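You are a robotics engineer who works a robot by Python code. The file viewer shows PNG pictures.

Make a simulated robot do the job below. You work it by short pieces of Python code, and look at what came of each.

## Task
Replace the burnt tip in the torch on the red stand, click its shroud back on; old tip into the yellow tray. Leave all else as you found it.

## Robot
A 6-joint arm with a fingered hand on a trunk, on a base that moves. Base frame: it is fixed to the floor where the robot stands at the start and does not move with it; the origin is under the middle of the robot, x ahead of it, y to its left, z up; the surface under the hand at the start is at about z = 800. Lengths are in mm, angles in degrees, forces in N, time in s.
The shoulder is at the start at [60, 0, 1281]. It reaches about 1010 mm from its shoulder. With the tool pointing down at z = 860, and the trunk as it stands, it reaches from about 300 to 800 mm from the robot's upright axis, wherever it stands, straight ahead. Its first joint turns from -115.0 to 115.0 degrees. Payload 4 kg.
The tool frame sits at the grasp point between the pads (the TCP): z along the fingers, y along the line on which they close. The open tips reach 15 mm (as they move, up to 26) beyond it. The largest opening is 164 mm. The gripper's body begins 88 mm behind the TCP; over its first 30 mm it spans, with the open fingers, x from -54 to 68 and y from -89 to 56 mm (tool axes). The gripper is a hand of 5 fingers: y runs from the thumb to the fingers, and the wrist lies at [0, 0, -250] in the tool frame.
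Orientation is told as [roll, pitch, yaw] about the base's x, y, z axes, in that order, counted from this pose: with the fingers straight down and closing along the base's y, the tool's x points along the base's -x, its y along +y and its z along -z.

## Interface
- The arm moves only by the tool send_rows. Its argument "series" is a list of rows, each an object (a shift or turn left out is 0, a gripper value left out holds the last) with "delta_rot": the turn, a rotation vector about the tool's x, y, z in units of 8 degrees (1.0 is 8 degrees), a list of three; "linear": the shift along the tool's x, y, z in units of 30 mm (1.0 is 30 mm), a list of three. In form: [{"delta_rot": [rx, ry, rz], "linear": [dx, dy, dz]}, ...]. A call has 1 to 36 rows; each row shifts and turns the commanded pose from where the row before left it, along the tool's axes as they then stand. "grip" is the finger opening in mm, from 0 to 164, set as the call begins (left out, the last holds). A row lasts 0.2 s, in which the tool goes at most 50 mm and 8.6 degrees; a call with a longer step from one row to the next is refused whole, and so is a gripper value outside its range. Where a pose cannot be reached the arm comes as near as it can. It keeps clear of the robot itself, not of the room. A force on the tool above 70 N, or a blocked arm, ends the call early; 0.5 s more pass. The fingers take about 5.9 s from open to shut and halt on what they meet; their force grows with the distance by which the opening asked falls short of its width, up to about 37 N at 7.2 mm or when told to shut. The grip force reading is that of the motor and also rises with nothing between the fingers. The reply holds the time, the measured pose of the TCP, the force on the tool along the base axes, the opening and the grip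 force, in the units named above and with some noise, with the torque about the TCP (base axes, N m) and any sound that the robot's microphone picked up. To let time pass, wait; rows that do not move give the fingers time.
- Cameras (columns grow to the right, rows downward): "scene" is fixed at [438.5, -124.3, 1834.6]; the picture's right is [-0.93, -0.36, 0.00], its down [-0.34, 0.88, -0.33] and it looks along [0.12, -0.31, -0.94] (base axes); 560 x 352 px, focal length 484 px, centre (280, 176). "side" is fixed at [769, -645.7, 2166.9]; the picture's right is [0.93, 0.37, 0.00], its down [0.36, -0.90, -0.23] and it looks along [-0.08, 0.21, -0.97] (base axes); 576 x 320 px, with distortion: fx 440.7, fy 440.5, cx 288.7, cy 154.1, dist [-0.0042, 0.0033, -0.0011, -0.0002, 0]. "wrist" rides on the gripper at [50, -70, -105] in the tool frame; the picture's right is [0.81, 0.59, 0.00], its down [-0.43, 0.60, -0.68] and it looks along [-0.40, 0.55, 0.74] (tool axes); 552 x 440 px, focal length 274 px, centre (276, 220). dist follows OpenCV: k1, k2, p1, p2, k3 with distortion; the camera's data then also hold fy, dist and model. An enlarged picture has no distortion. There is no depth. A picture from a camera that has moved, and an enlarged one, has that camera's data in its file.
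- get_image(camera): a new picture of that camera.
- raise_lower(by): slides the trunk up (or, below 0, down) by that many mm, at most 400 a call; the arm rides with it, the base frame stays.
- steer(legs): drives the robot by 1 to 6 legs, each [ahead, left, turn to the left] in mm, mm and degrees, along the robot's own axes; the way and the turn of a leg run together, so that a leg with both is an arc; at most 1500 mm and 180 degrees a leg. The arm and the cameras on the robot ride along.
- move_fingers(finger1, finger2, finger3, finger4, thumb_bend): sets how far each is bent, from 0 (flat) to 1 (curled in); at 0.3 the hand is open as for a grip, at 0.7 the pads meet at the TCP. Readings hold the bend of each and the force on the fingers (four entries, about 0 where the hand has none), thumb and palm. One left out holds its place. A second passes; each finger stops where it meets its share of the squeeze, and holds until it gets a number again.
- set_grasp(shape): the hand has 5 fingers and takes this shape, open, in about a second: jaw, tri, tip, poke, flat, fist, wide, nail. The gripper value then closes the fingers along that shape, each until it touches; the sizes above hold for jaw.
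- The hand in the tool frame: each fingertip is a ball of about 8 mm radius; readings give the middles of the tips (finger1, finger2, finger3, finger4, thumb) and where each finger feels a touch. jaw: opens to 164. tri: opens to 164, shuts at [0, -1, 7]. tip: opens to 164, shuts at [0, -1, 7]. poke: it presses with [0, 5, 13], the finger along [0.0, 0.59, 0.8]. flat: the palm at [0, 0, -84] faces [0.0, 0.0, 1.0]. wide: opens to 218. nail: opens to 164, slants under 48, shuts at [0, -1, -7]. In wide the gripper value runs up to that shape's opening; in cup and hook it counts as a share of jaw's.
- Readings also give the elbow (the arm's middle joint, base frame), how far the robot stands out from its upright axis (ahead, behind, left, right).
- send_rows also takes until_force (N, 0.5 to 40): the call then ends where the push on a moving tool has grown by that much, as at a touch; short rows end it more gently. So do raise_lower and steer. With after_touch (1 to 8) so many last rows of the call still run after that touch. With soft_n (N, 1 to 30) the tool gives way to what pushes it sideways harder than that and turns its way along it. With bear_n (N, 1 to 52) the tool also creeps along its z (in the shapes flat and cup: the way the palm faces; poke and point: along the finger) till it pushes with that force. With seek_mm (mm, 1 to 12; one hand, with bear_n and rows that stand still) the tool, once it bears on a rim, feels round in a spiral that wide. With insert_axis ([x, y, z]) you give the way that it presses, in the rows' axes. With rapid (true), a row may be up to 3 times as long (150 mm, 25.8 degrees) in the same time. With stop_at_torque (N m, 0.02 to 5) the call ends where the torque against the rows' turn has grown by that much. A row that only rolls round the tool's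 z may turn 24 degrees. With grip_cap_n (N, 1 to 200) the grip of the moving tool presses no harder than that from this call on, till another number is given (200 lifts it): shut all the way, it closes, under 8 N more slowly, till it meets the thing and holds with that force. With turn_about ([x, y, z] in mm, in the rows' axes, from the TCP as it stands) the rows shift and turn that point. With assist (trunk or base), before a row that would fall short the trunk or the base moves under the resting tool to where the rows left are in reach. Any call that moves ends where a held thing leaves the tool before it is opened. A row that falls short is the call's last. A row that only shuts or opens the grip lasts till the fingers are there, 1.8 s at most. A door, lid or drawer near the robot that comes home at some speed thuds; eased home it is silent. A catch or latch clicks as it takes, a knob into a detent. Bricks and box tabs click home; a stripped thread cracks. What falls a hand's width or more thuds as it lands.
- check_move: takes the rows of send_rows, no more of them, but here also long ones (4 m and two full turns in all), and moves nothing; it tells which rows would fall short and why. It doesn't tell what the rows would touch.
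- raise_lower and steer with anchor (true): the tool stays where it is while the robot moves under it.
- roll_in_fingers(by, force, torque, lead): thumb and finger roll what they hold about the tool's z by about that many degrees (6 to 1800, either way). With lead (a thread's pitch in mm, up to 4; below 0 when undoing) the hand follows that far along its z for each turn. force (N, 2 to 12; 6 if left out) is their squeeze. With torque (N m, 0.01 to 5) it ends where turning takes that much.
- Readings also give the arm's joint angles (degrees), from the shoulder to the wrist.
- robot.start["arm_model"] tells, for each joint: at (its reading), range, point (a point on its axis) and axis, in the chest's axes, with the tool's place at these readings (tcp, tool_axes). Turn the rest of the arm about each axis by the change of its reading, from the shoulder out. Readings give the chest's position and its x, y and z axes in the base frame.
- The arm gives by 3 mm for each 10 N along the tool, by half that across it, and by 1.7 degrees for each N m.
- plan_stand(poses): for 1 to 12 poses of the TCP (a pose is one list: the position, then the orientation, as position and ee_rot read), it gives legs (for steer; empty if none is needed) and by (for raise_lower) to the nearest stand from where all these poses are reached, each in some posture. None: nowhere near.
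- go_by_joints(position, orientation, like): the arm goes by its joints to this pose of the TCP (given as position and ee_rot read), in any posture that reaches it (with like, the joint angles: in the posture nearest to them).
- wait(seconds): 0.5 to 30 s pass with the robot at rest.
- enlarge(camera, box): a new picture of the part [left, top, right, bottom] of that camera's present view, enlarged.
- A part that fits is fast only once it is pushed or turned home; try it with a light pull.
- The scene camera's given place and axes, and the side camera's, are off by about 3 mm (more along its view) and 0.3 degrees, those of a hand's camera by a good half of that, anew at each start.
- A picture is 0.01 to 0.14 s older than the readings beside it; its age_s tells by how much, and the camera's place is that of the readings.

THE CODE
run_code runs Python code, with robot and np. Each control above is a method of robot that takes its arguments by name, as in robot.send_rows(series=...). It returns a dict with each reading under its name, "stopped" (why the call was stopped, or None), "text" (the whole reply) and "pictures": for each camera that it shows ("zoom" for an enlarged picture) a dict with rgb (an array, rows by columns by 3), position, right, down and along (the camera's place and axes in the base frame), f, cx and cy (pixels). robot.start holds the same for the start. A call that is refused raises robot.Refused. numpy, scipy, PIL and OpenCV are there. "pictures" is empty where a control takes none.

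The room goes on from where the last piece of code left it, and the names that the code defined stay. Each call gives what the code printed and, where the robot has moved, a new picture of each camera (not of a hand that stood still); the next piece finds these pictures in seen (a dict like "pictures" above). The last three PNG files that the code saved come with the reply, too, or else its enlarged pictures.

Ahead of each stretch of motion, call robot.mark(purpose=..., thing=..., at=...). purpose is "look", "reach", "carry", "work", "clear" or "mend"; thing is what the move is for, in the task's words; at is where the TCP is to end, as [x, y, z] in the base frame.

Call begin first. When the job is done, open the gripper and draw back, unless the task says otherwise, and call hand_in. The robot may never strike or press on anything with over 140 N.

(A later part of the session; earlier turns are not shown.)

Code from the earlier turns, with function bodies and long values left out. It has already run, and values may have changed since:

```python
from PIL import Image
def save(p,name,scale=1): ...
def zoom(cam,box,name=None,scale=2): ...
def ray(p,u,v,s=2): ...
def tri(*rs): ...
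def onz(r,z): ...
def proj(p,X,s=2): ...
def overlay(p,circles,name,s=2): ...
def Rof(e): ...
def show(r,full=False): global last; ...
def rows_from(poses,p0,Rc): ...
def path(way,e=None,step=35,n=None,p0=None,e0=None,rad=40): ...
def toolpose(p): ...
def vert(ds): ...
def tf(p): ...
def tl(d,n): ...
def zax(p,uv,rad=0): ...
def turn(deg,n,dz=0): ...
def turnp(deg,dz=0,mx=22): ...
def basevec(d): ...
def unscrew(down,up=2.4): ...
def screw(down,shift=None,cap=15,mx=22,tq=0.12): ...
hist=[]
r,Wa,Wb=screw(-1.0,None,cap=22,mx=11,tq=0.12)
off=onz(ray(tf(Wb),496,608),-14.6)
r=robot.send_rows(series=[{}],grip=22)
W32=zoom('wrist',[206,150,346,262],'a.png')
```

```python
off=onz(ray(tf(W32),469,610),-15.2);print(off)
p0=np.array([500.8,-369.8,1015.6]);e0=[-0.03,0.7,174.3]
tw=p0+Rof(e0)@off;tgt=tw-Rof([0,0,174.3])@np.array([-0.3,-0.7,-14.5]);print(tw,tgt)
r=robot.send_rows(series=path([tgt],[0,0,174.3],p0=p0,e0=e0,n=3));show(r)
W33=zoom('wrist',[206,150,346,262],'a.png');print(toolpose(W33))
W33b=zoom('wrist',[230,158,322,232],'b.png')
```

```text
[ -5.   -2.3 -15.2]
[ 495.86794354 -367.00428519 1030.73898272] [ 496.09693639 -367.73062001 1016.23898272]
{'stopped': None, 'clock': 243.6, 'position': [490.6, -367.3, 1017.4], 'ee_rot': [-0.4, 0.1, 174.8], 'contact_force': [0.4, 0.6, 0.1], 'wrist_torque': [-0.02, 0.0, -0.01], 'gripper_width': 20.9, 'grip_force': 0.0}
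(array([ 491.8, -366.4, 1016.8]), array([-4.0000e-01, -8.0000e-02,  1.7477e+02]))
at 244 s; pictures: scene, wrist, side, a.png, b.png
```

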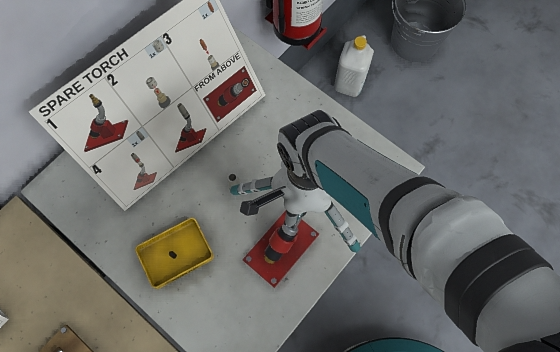

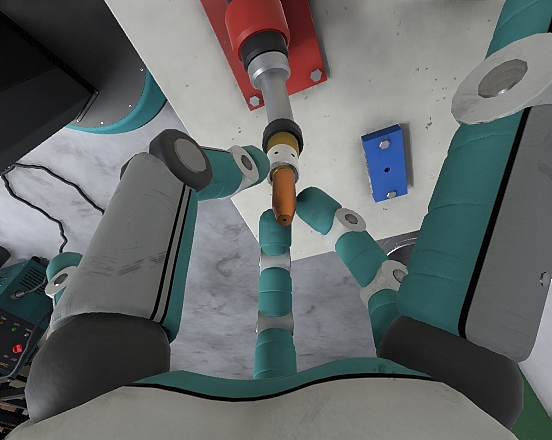

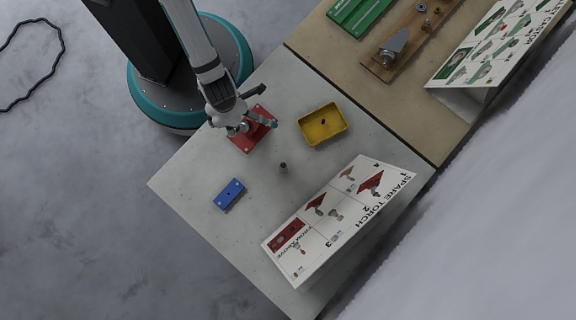

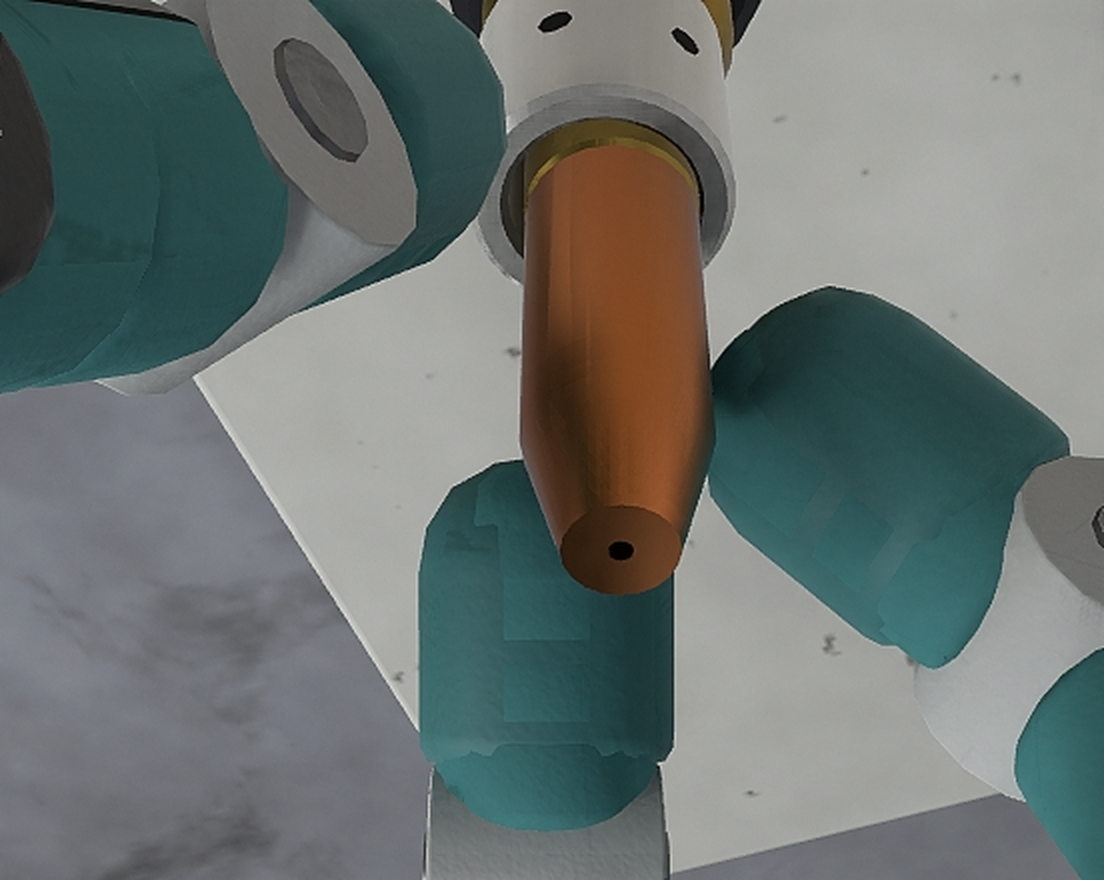

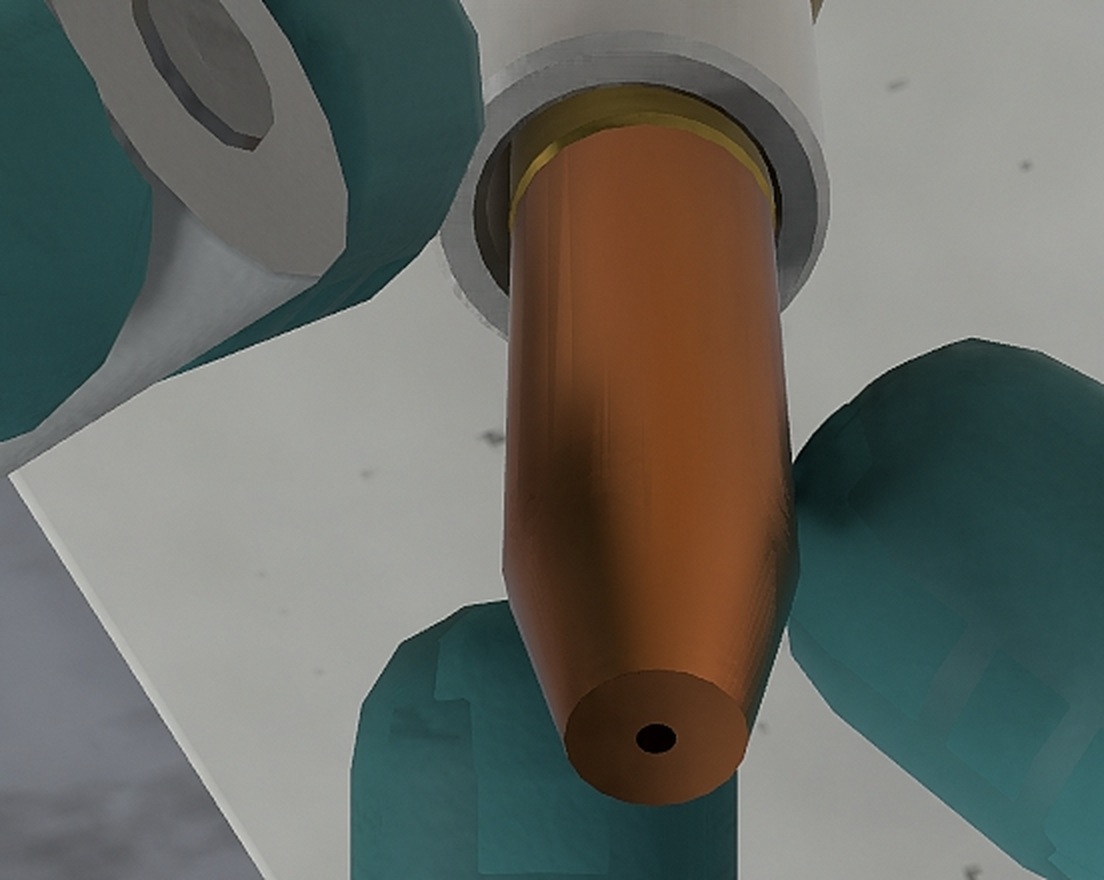

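```python
off=onz(ray(tf(W33),621,550),-13.8);print(off)
d=off-np.array([-0.3,-0.7,-14.2])
r=robot.send_rows(series=tl(d,2),grip=17);show(r)
W34=zoom('wrist',[206,150,346,262],'a.png');print(toolpose(W34))
```

```text
[  4.1   0.  -13.8]
{'stopped': None, 'clock': 244.5, 'position': [495.7, -368.4, 1017.3], 'ee_rot': [-0.4, 0.0, 174.8], 'contact_force': [0.1, -0.4, 0.2], 'wrist_torque': [0.01, -0.02, -0.02], 'gripper_width': 18.0, 'grip_force': 11.0}
(array([ 496.5, -367.5, 1017.6]), array([-3.1000e-01, -1.5000e-01,  1.7477e+02]))
at 244 s; pictures: scene, wrist, side, a.png
```

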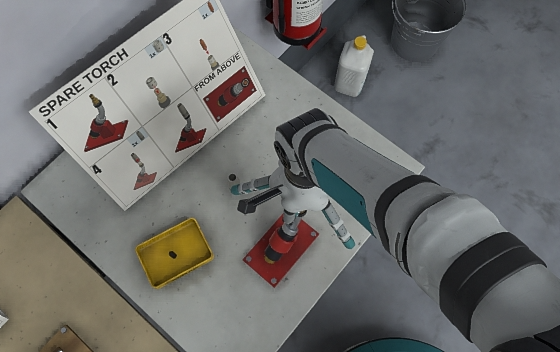

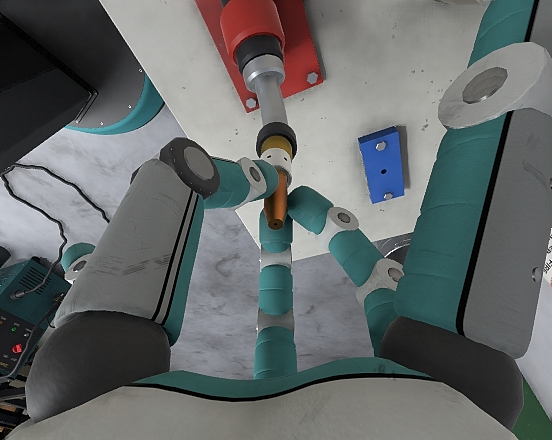

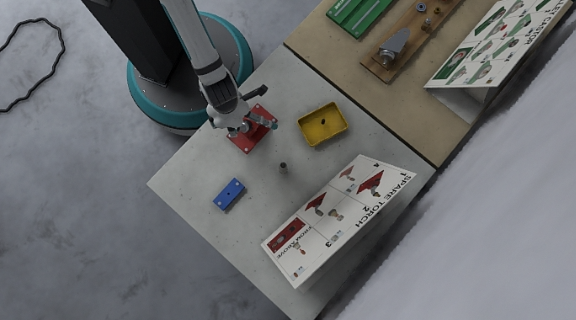

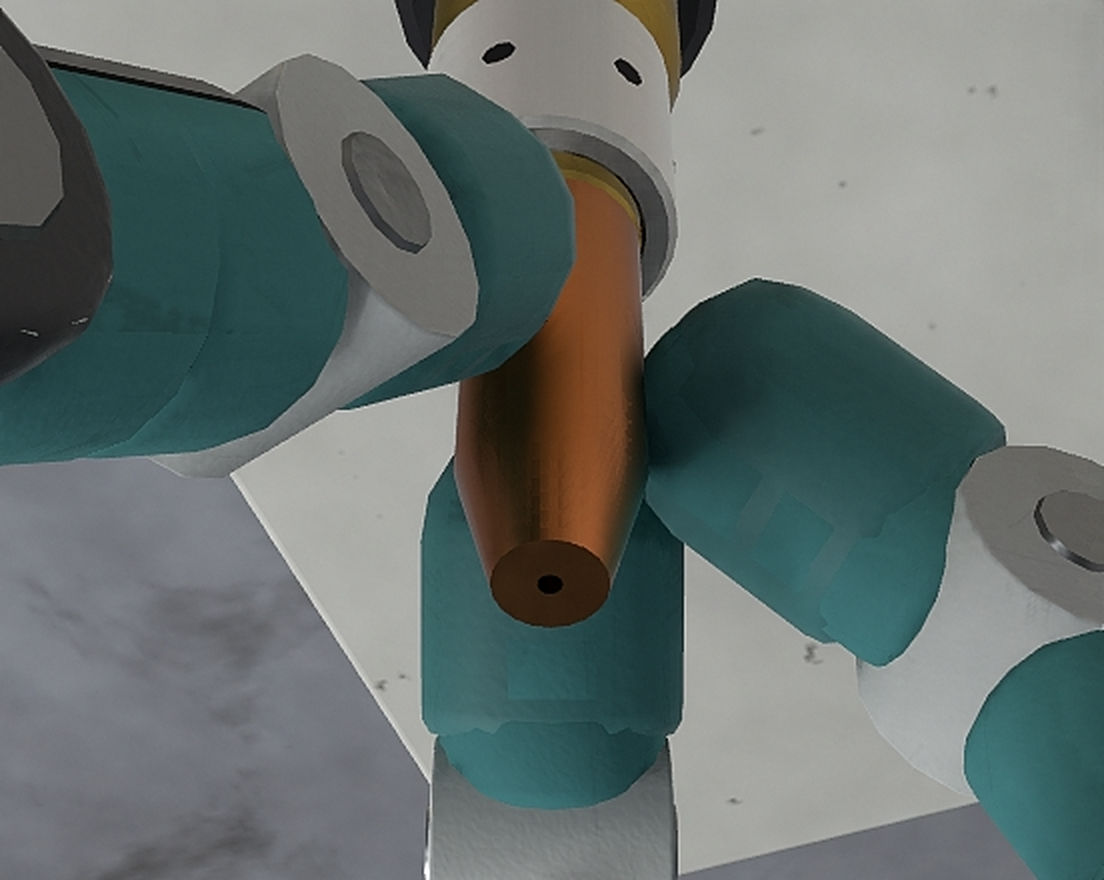

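```python
r=robot.send_rows(series=[{}],grip=0,grip_cap_n=22);show(r);print(r.get('mean force'),r['finger forces'])
W35=zoom('wrist',[230,158,322,232],'a.png')
r=robot.send_rows(series=turn(24,8)+[{},{}],stop_at_torque=0.12);show(r,True)
W36=zoom('wrist',[230,158,322,232],'b.png')
```

```text
{'stopped': None, 'clock': 245.2, 'position': [495.6, -368.3, 1016.8], 'ee_rot': [-0.4, 0.0, 174.8], 'contact_force': [-0.4, -0.9, -0.2], 'wrist_torque': [-0.01, 0.01, -0.02], 'gripper_width': 17.6, 'grip_force': 15.3}
[-0.57, -1.15, 0.36] [0.0, 5.9, 6.9, 0.0, 8.8, 0.1]
clock: 247.7
position: [494.9, -368.6, 1015.7]
ee_rot: [-0.1, -0.3, 151.1]
contact_force: [2.5, -0.7, -0.1]
mean force: [2.06, -0.1, 0.24]
wrist_torque: [-0.01, 0.02, 0.09]
gripper_width: 17.1
grip_force: 22.0
shape: tip
bend: [0.18, 0.7, 0.69, 0.27, 0.67]
finger forces: [0.0, 10.1, 9.8, 0.0, 14.4, 0.0]
fingertips: [[98.3, -32.2, 0.8], [9.1, 8.4, 3.8], [-6.0, 11.1, 3.6], [-89.6, -29.4, 4.3], [-0.2, -8.6, 2.9]]
touch: [-, [3.9, 5.1, 5.0], [-3.6, 6.2, 4.5], -, [-0.3, -4.2, 3.0]]
joint angles: [40.3, 40.1, 0.0, 95.0, 0.1, 45.3, 78.7]
elbow: [256.9, -166.1, 1525.9]
joints allow a turn about the tool's z of: [90.0, -250.0]
trunk travel left (down, up): [-809.0, 181.0]
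robot x, y, heading: [-1.6, 2.8, 0.1]
stands out: [609.0, 308.0, 308.0, 430.0]
chest position: [2.8, -0.8, 1281.8]
chest axes: [[1.0, 0.0, -0.0017], [0.0, 1.0, 0.0007], [0.0017, -0.0007, 1.0]]
at 248 s; pictures: scene, wrist, side, a.png, b.png
```

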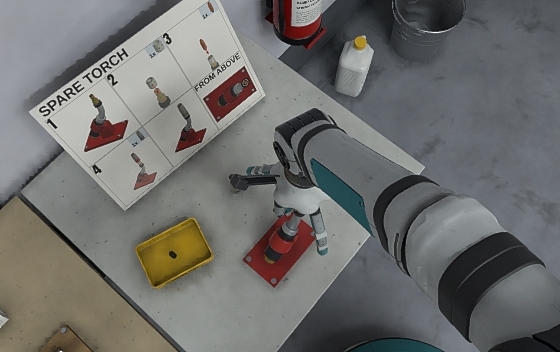

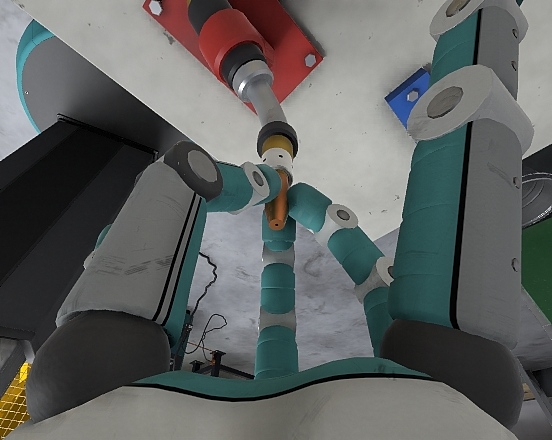

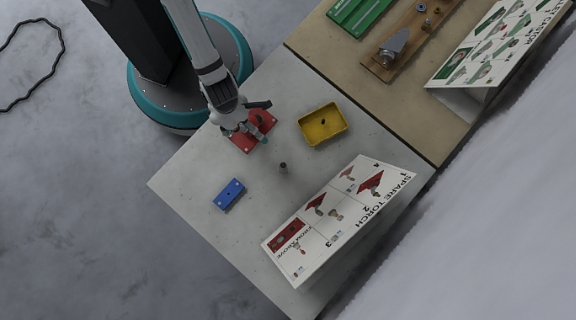

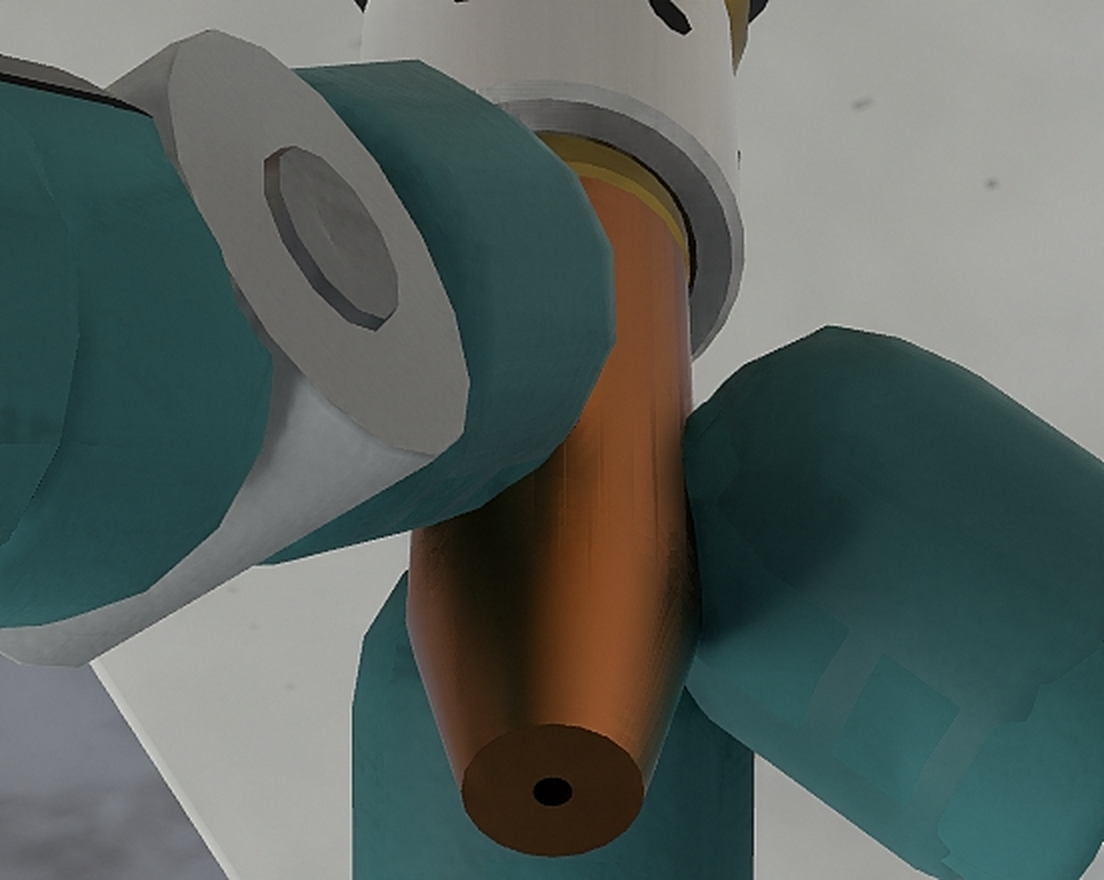

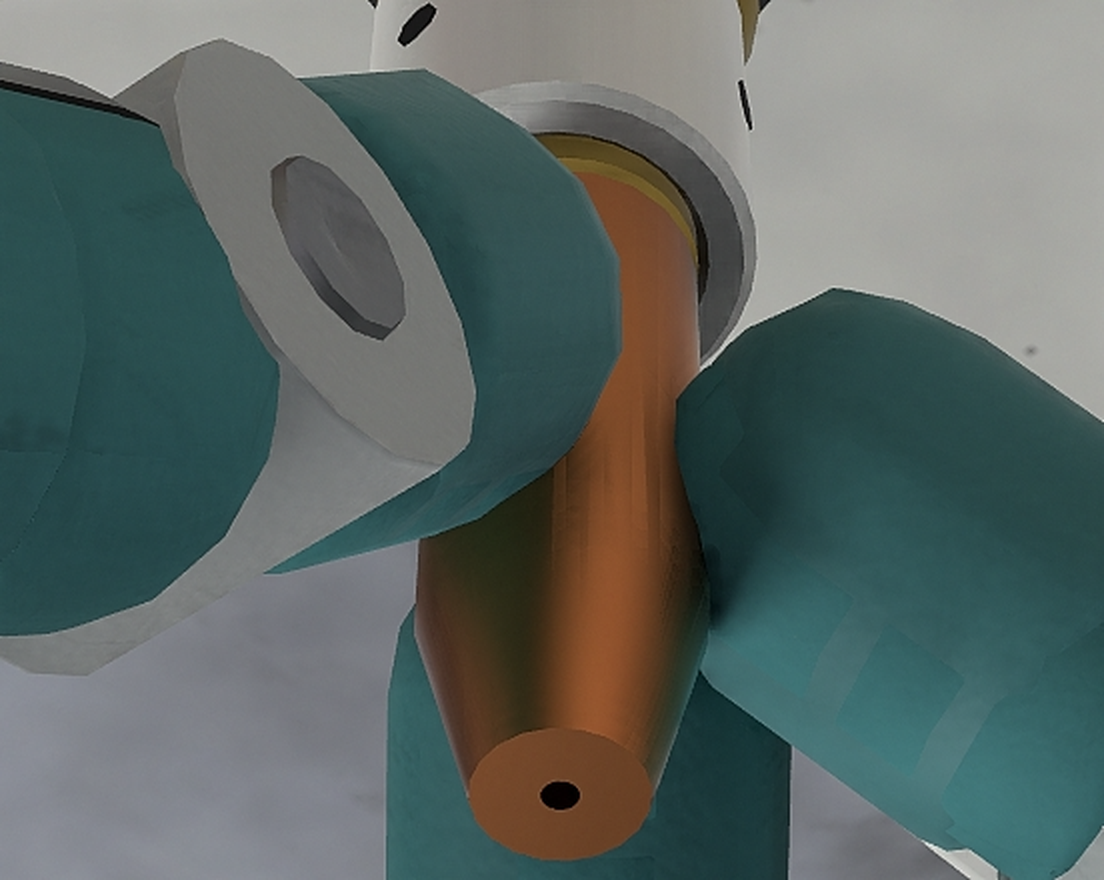

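```python
def meantq(n=5):
    T=[]
    for i in range(n):
        w=robot.wait(seconds=0.5);T.append(w['wrist_torque'])
    print(np.array(T)[:,2],np.mean(T,0).round(3));return w
w=meantq(4)
def unwrap(p,top,ztop):
    c=onz(ray(tf(p),*top),ztop);yaw=toolpose(p)[1][2]
    A=np.radians(np.arange(-80,80,0.25));Zs=np.arange(9,34,0.1)
    a0=np.arctan2(-70,50)
    P=np.stack([c[0]+6*np.cos(a0+A)[None,:]+0*Zs[:,None],c[1]+6*np.sin(a0+A)[None,:]+0*Zs[:,None],c[2]+Zs[:,None]+0*A[None,:]],-1)
    uv=proj(tf(p),P.reshape(-1,3),1).reshape(len(Zs),len(A),2).astype(np.float32)
    import cv2
    g=cv2.remap(np.asarray(p['rgb'])[:,:,0].astype(np.float32),uv[...,0],uv[...,1],cv2.INTER_CUBIC)
    h=(g-cv2.GaussianBlur(g,(0,0),12))/(cv2.GaussianBlur(g,(0,0),12)+10)
    return np.clip(128+h*900,0,255).astype(np.uint8)
Image.fromarray(np.vstack([unwrap(W33b,(656,738),-13.8),unwrap(W35,(552,791),-14.3),unwrap(W36,(560,795),-14.5)])).save('a.png')
```

```text
[0.09 0.08 0.08 0.12] [-0.032  0.018  0.092]
at 250 s; pictures: scene, wrist, side, a.png
```

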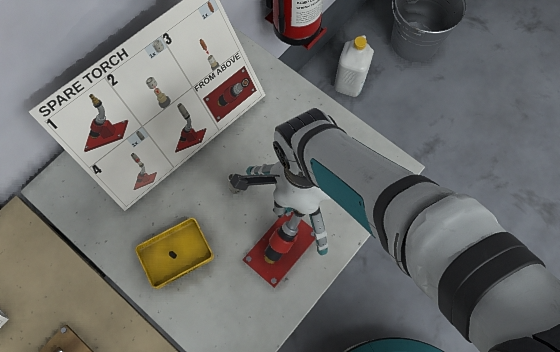

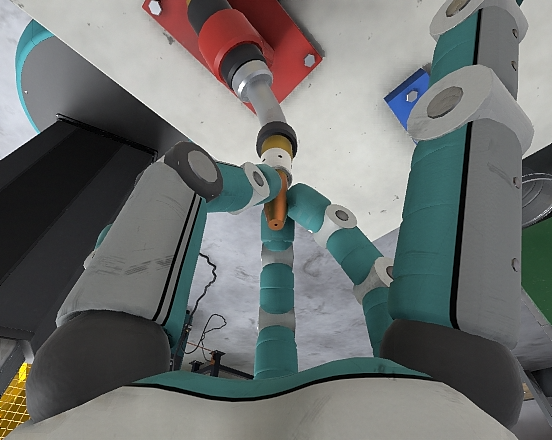

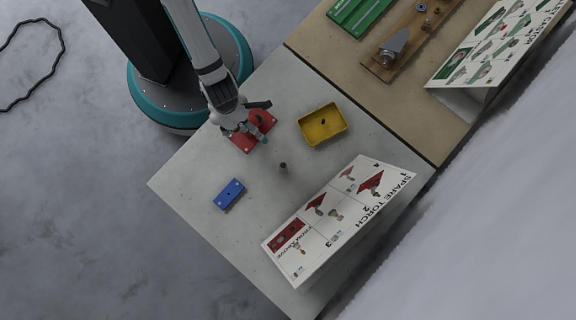

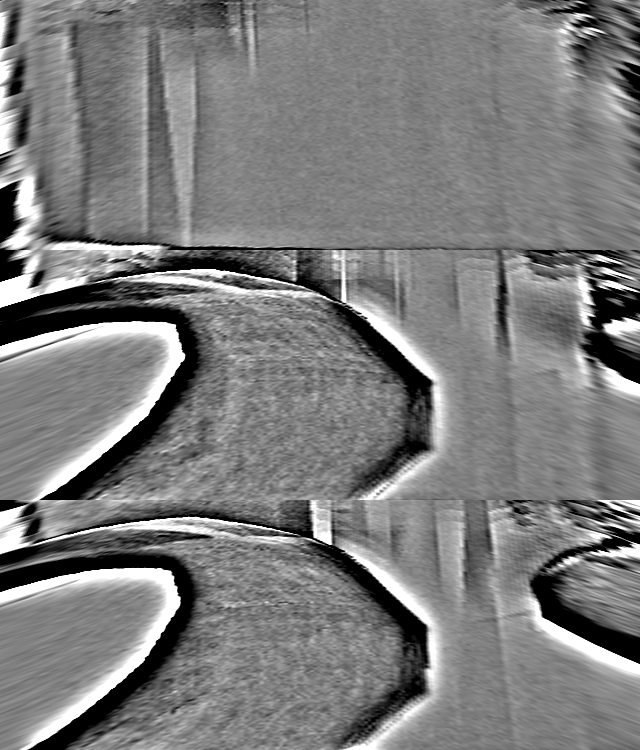

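```python
r=robot.send_rows(series=turn(18,6)+[{},{}],stop_at_torque=0.1);show(r,True)
W37=zoom('wrist',[230,158,322,232],'b.png')
```

```text
clock: 251.4
position: [495.5, -365.1, 1016.0]
ee_rot: [-0.1, -0.7, 132.6]
contact_force: [0.1, 5.7, 0.0]
mean force: [0.56, 5.01, -0.03]
wrist_torque: [0.0, -0.02, -0.04]
gripper_width: 15.1
grip_force: 22.0
shape: tip
bend: [0.18, 0.72, 0.74, 0.27, 0.67]
finger forces: [0.1, 12.0, 0.0, 0.1, 15.8, 0.0]
fingertips: [[98.3, -32.2, 0.8], [-4.0, 12.0, 1.6], [-8.6, -1.5, -1.0], [-89.6, -29.4, 4.3], [-0.1, -8.0, 2.8]]
touch: [-, [-2.4, 8.3, 0.3], -, -, [-1.0, -3.7, 1.7]]
joint angles: [40.2, 40.0, 0.0, 95.2, 0.3, 45.4, 97.0]
elbow: [256.9, -166.1, 1525.9]
joints allow a turn about the tool's z of: [70.0, -270.0]
trunk travel left (down, up): [-809.0, 181.0]
robot x, y, heading: [-1.6, 2.9, 0.1]
stands out: [612.0, 308.0, 308.0, 428.0]
chest position: [1.4, -0.5, 1280.6]
chest axes: [[1.0, 0.0001, -0.0014], [-0.0001, 1.0, 0.0001], [0.0014, -0.0001, 1.0]]
at 251 s; pictures: scene, wrist, side, b.png
```

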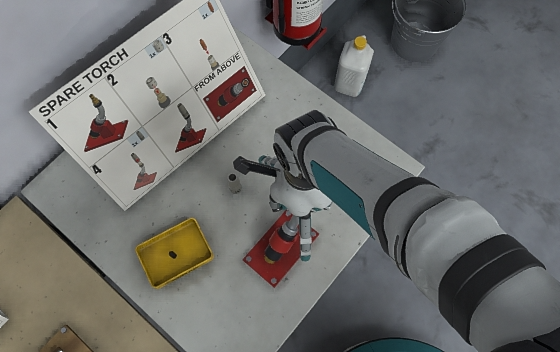

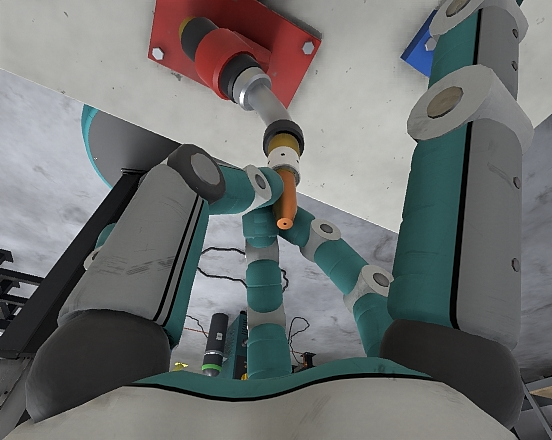

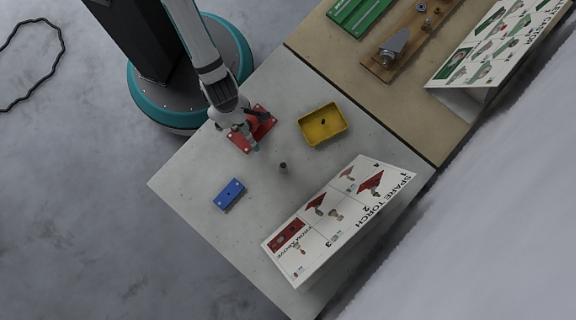

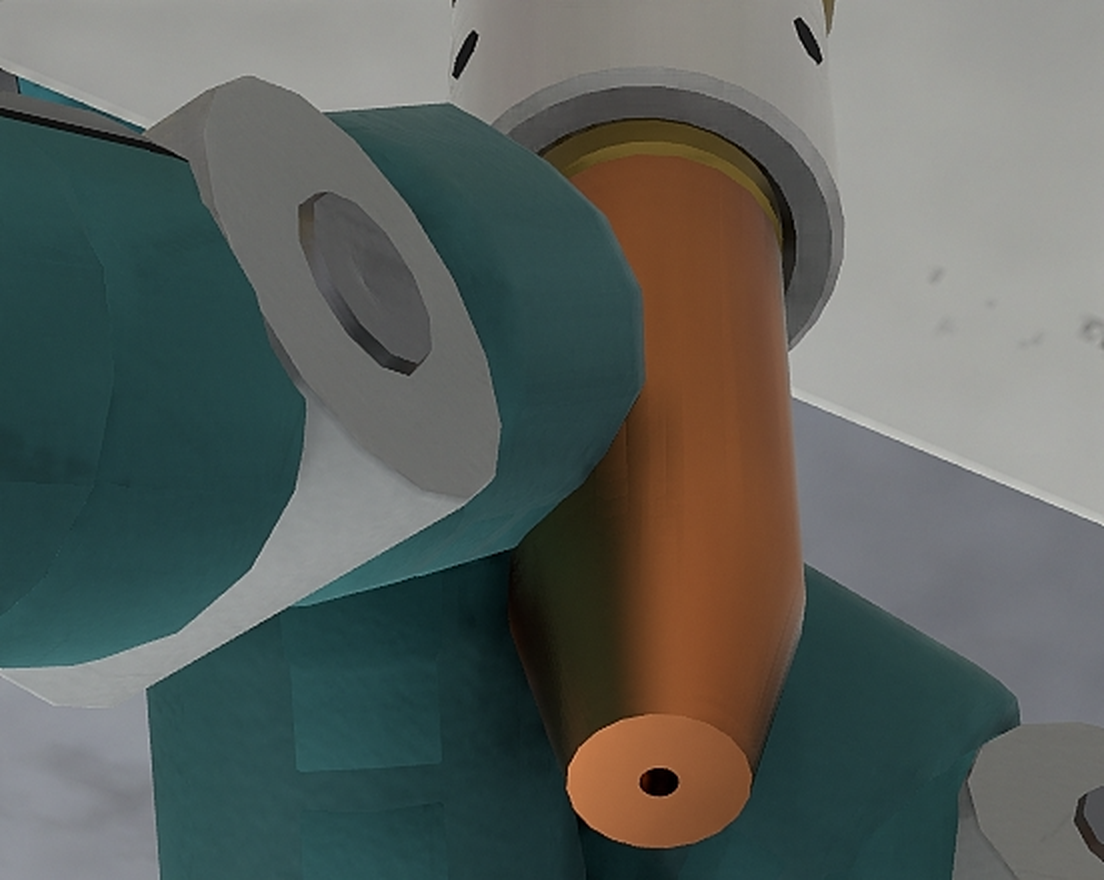

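```python
robot.mark(purpose='mend',thing='spare tip',at=[495,-369,1016])
r=robot.send_rows(series=[{}],grip=24);show(r);print(r['fingertips'],r['finger forces'])
W38=zoom('wrist',[206,150,346,262],'a.png');print(toolpose(W38))
```

```text
{'stopped': None, 'clock': 253.4, 'position': [495.0, -365.1, 1015.8], 'ee_rot': [-0.1, -0.9, 132.5], 'contact_force': [0.7, 0.1, -0.2], 'wrist_torque': [-0.02, -0.02, -0.02], 'gripper_width': 25.5, 'grip_force': 0.0}
[[105.8, -34.9, -4.7], [12.9, 17.1, 7.1], [-12.7, 17.1, 7.0], [-112.7, -37.2, -10.1], [-0.5, -20.7, 7.6]] [0.1, 0.0, 0.0, 0.1, 0.0, 0.1]
(array([ 495.1, -365.7, 1015.3]), array([ 2.000e-02, -9.800e-01,  1.324e+02]))
at 253 s; pictures: scene, wrist, side, a.png
```

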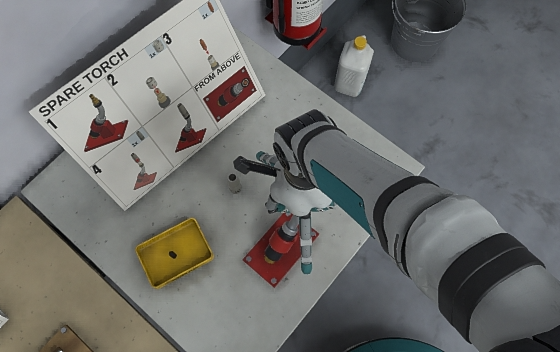

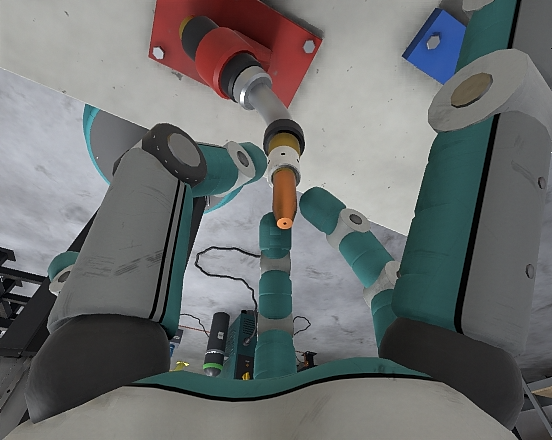

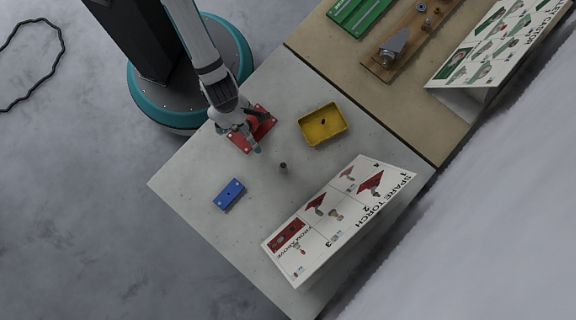

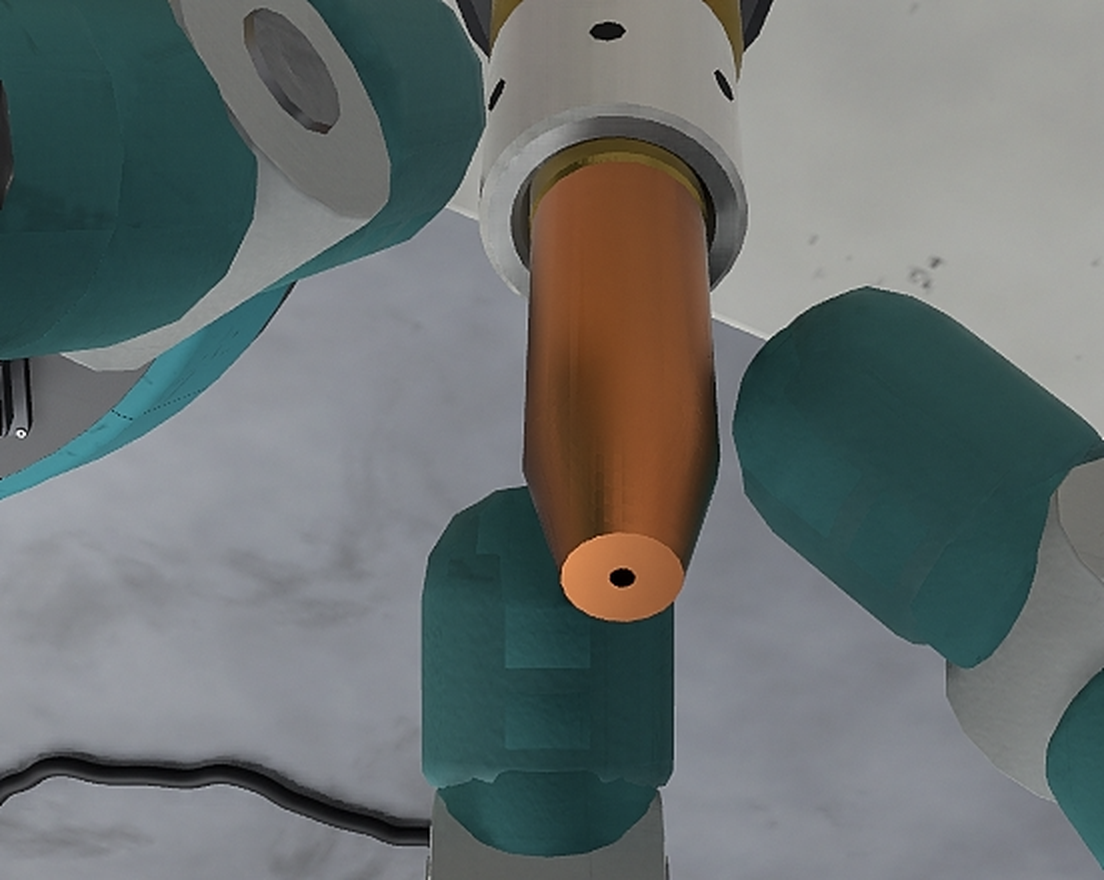

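```python
r=robot.send_rows(series=turnp(-200));show(r)
W39=zoom('wrist',[206,150,346,262],'a.png');print(toolpose(W39))
```

```text
{'stopped': None, 'clock': 256.2, 'position': [496.0, -368.7, 1016.7], 'ee_rot': [-0.2, 0.2, -26.9], 'contact_force': [-0.6, 0.1, 0.2], 'wrist_torque': [0.0, 0.01, -0.02], 'gripper_width': 23.4, 'grip_force': 0.1}
(array([ 495.6, -366.5, 1016. ]), array([ -0.09,   0.18, -26.94]))
at 256 s; pictures: scene, wrist, side, a.png
```

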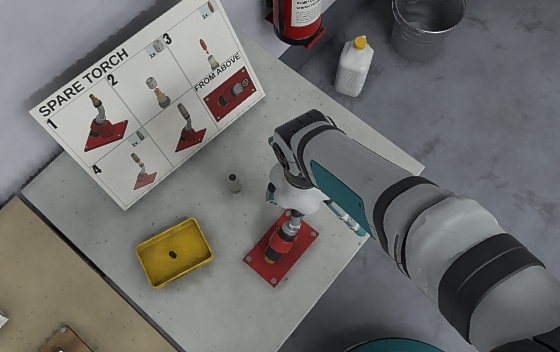

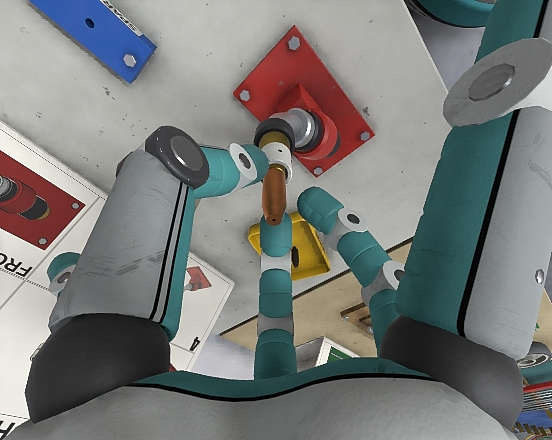

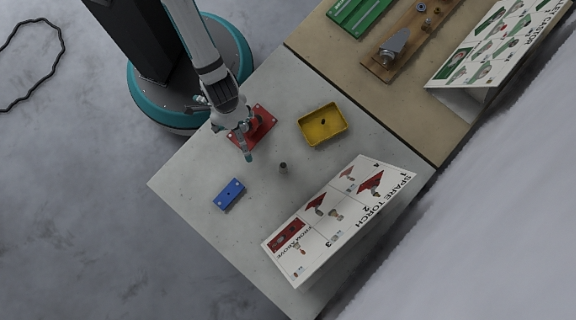

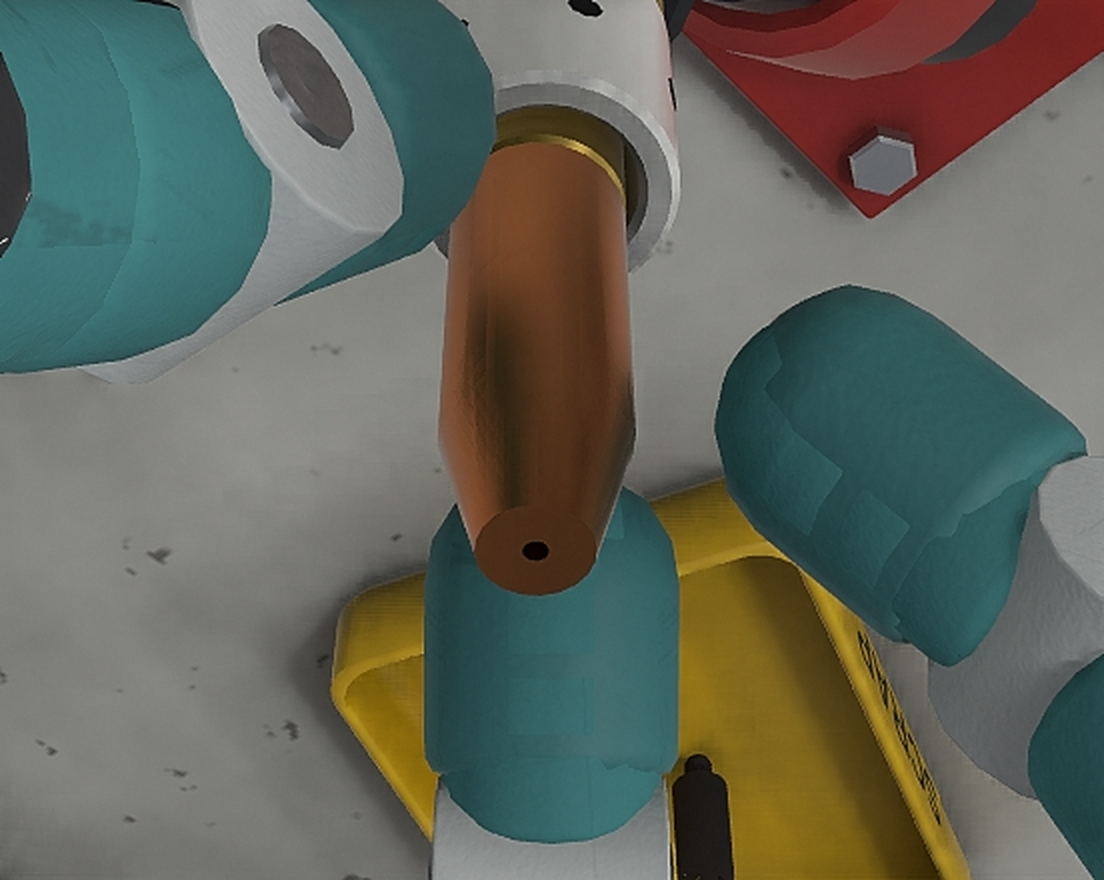

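```python
off=onz(ray(tf(W39),536,551),-14.5);print(off)
r=robot.send_rows(series=[{'linear':[0.5/30,-2.0/30,0]}]+[{}]*6,grip=0,grip_cap_n=18);show(r);print(r.get('mean force'),r['finger forces'],r['fingertips'])
W40=zoom('wrist',[206,150,346,262],'a.png')
robot.mark(purpose='work',thing='spare tip',at=[495,-369.5,1016])
r=robot.send_rows(series=turn(24,12)+[{},{}],stop_at_torque=0.09);show(r,True)
W41=zoom('wrist',[206,150,346,262],'b.png')
```

```text
[  0.5  -3.3 -14.5]
{'stopped': None, 'clock': 257.9, 'position': [495.0, -368.8, 1016.3], 'ee_rot': [-0.2, 0.4, -27.2], 'contact_force': [-0.4, 0.9, -0.1], 'wrist_torque': [-0.02, 0.0, -0.01], 'gripper_width': 4.5, 'grip_force': 12.6}
[-0.29, 0.12, 0.52] [0.0, 9.0, 7.2, 0.0, 13.0, 0.1] [[99.6, -32.8, -0.1], [6.7, 9.3, 6.9], [-7.1, 9.0, 7.1], [-101.9, -33.2, -1.8], [0.2, -11.2, 6.9]]
clock: 260.5
position: [495.2, -370.1, 1015.9]
ee_rot: [0.3, 0.3, -42.4]
contact_force: [1.9, -0.8, 0.2]
wrist_torque: [0.02, -0.02, 0.08]
gripper_width: 5.0
grip_force: 18.2
shape: tip
bend: [0.18, 0.68, 0.69, 0.18, 0.69]
finger forces: [0.0, 13.7, 10.1, 0.0, 19.1, 0.0]
fingertips: [[98.5, -32.5, 1.1], [7.8, 8.6, 7.3], [-5.0, 10.0, 6.5], [-98.9, -31.3, 0.0], [0.0, -9.4, 7.1]]
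touch: [-, [3.9, 5.3, 6.8], [-3.1, 4.5, 5.8], -, [0.4, -6.6, 7.0]]
joint angles: [40.6, 40.1, 0.0, 95.0, 0.5, 45.1, -88.6]
elbow: [253.2, -168.5, 1528.7]
joints allow a turn about the tool's z of: [260.0, -80.0]
trunk travel left (down, up): [-809.0, 181.0]
robot x, y, heading: [-1.6, 2.8, 0.1]
stands out: [559.0, 308.0, 308.0, 474.0]
chest position: [2.3, -0.8, 1281.0]
chest axes: [[1.0, 0.0, -0.0016], [0.0, 1.0, 0.0007], [0.0016, -0.0007, 1.0]]
stopped in row 9: the torque grew by the amount asked; the commanded pose is now the measured one
at 260 s; pictures: scene, wrist, side, a.png, b.png
```

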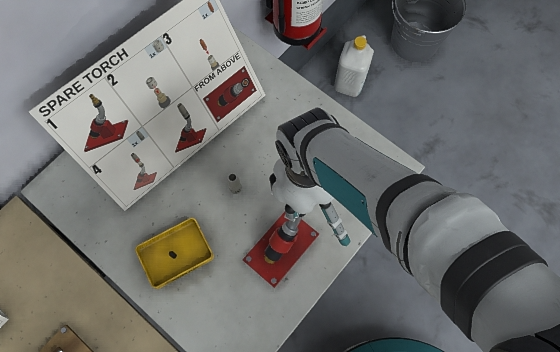

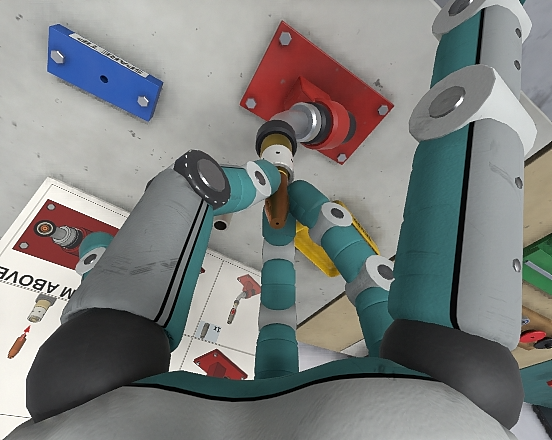

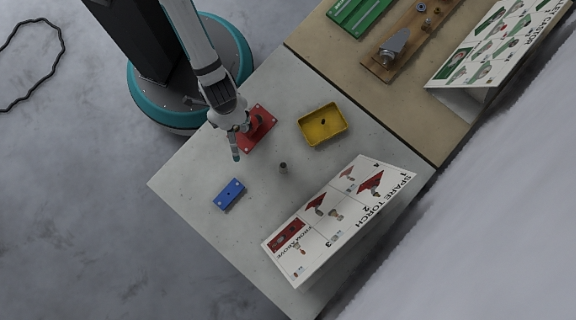

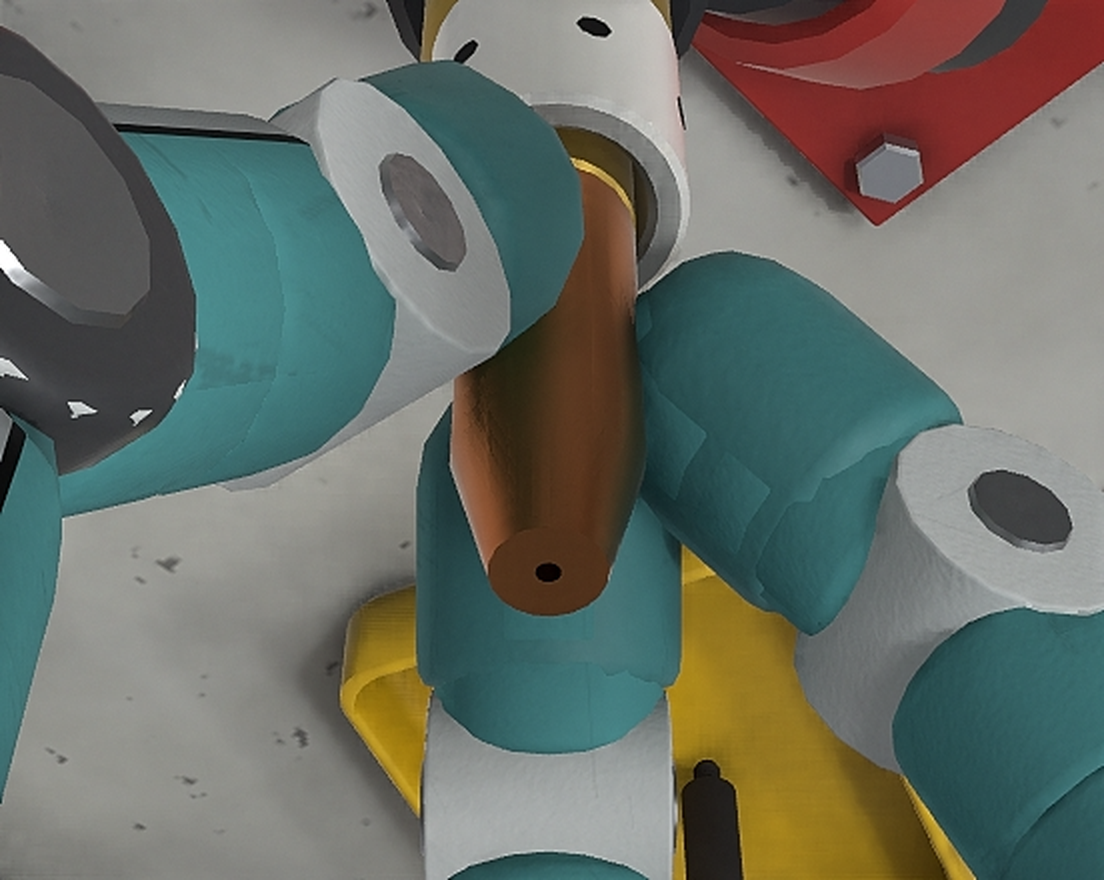

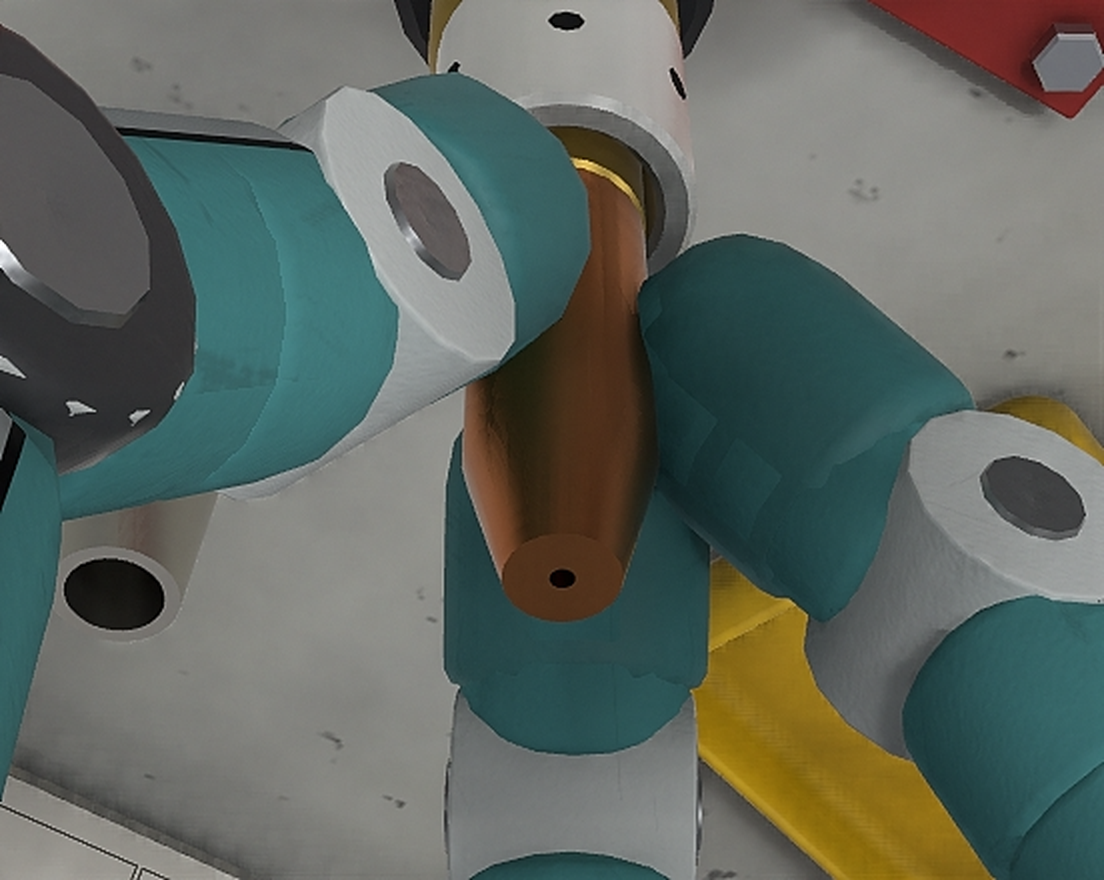

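```python
robot.mark(purpose='clear',thing='spare tip',at=[495,-369.5,1016])
r=robot.set_grasp(shape='jaw');show(r)
W42=zoom('wrist',[230,158,322,232],'b.png')
rows=path([[495,-369.5,1085],[655.3,-404.8,1085],[655.3,-404.8,895]],[0,0,-60.2],n=20,rad=45,p0=[495,-369.5,1016])
c=robot.check_move(series=rows);print(c['text'],len(rows))
assert 'every row is in reach' in c['text']
robot.mark(purpose='reach',thing='shroud',at=[655,-405,837])
r=robot.send_rows(series=rows,grip=54,grip_cap_n=200);show(r,True)
W43=zoom('wrist',[186,80,366,224],'a.png');print(toolpose(W43))
```

```text
{'stopped': None, 'clock': 261.4, 'position': [493.7, -370.1, 1016.2], 'ee_rot': [0.2, 0.3, -42.5], 'contact_force': [-0.8, -0.6, -0.2], 'wrist_torque': [0.02, 0.0, 0.0], 'gripper_width': 155.3, 'grip_force': 0.0}
every row is in reach
fingertips at the last pose, as now bent (base frame): [[588.0, -344.0, 889.0], [691.0, -324.0, 888.0], [743.0, -414.0, 888.0], [674.0, -493.0, 889.0], [579.0, -448.0, 888.0]] 20
clock: 265.9
position: [654.9, -403.9, 894.4]
ee_rot: [-0.1, 0.0, -60.1]
contact_force: [0.1, 0.2, 0.4]
wrist_torque: [-0.01, 0.01, 0.02]
gripper_width: 53.2
grip_force: 0.0
shape: jaw
bend: [0.57, 0.57, 0.57, 0.57, 0.58]
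finger forces: [0.0, 0.0, 0.0, 0.0, 0.1, 0.0]
fingertips: [[32.7, -11.6, 6.0], [20.2, 29.0, 5.4], [-19.2, 28.5, 5.9], [-33.5, -12.1, 6.0], [-0.7, -34.9, 7.0]]
joint angles: [34.2, 76.8, 0.0, 44.5, -0.1, 58.7, -64.0]
elbow: [352.2, -197.2, 1325.6]
joints allow a turn about the tool's z of: [230.0, -100.0]
trunk travel left (down, up): [-809.0, 181.0]
robot x, y, heading: [-1.6, 2.8, 0.1]
stands out: [731.0, 308.0, 308.0, 479.0]
chest position: [3.1, -0.8, 1281.6]
chest axes: [[1.0, 0.0, -0.0021], [0.0, 1.0, 0.0009], [0.0021, -0.0009, 1.0]]
(array([ 656.6, -403.9,  895.9]), array([ 1.000e-02, -0.000e+00, -6.019e+01]))
at 266 s; pictures: scene, wrist, side, b.png, a.png
```

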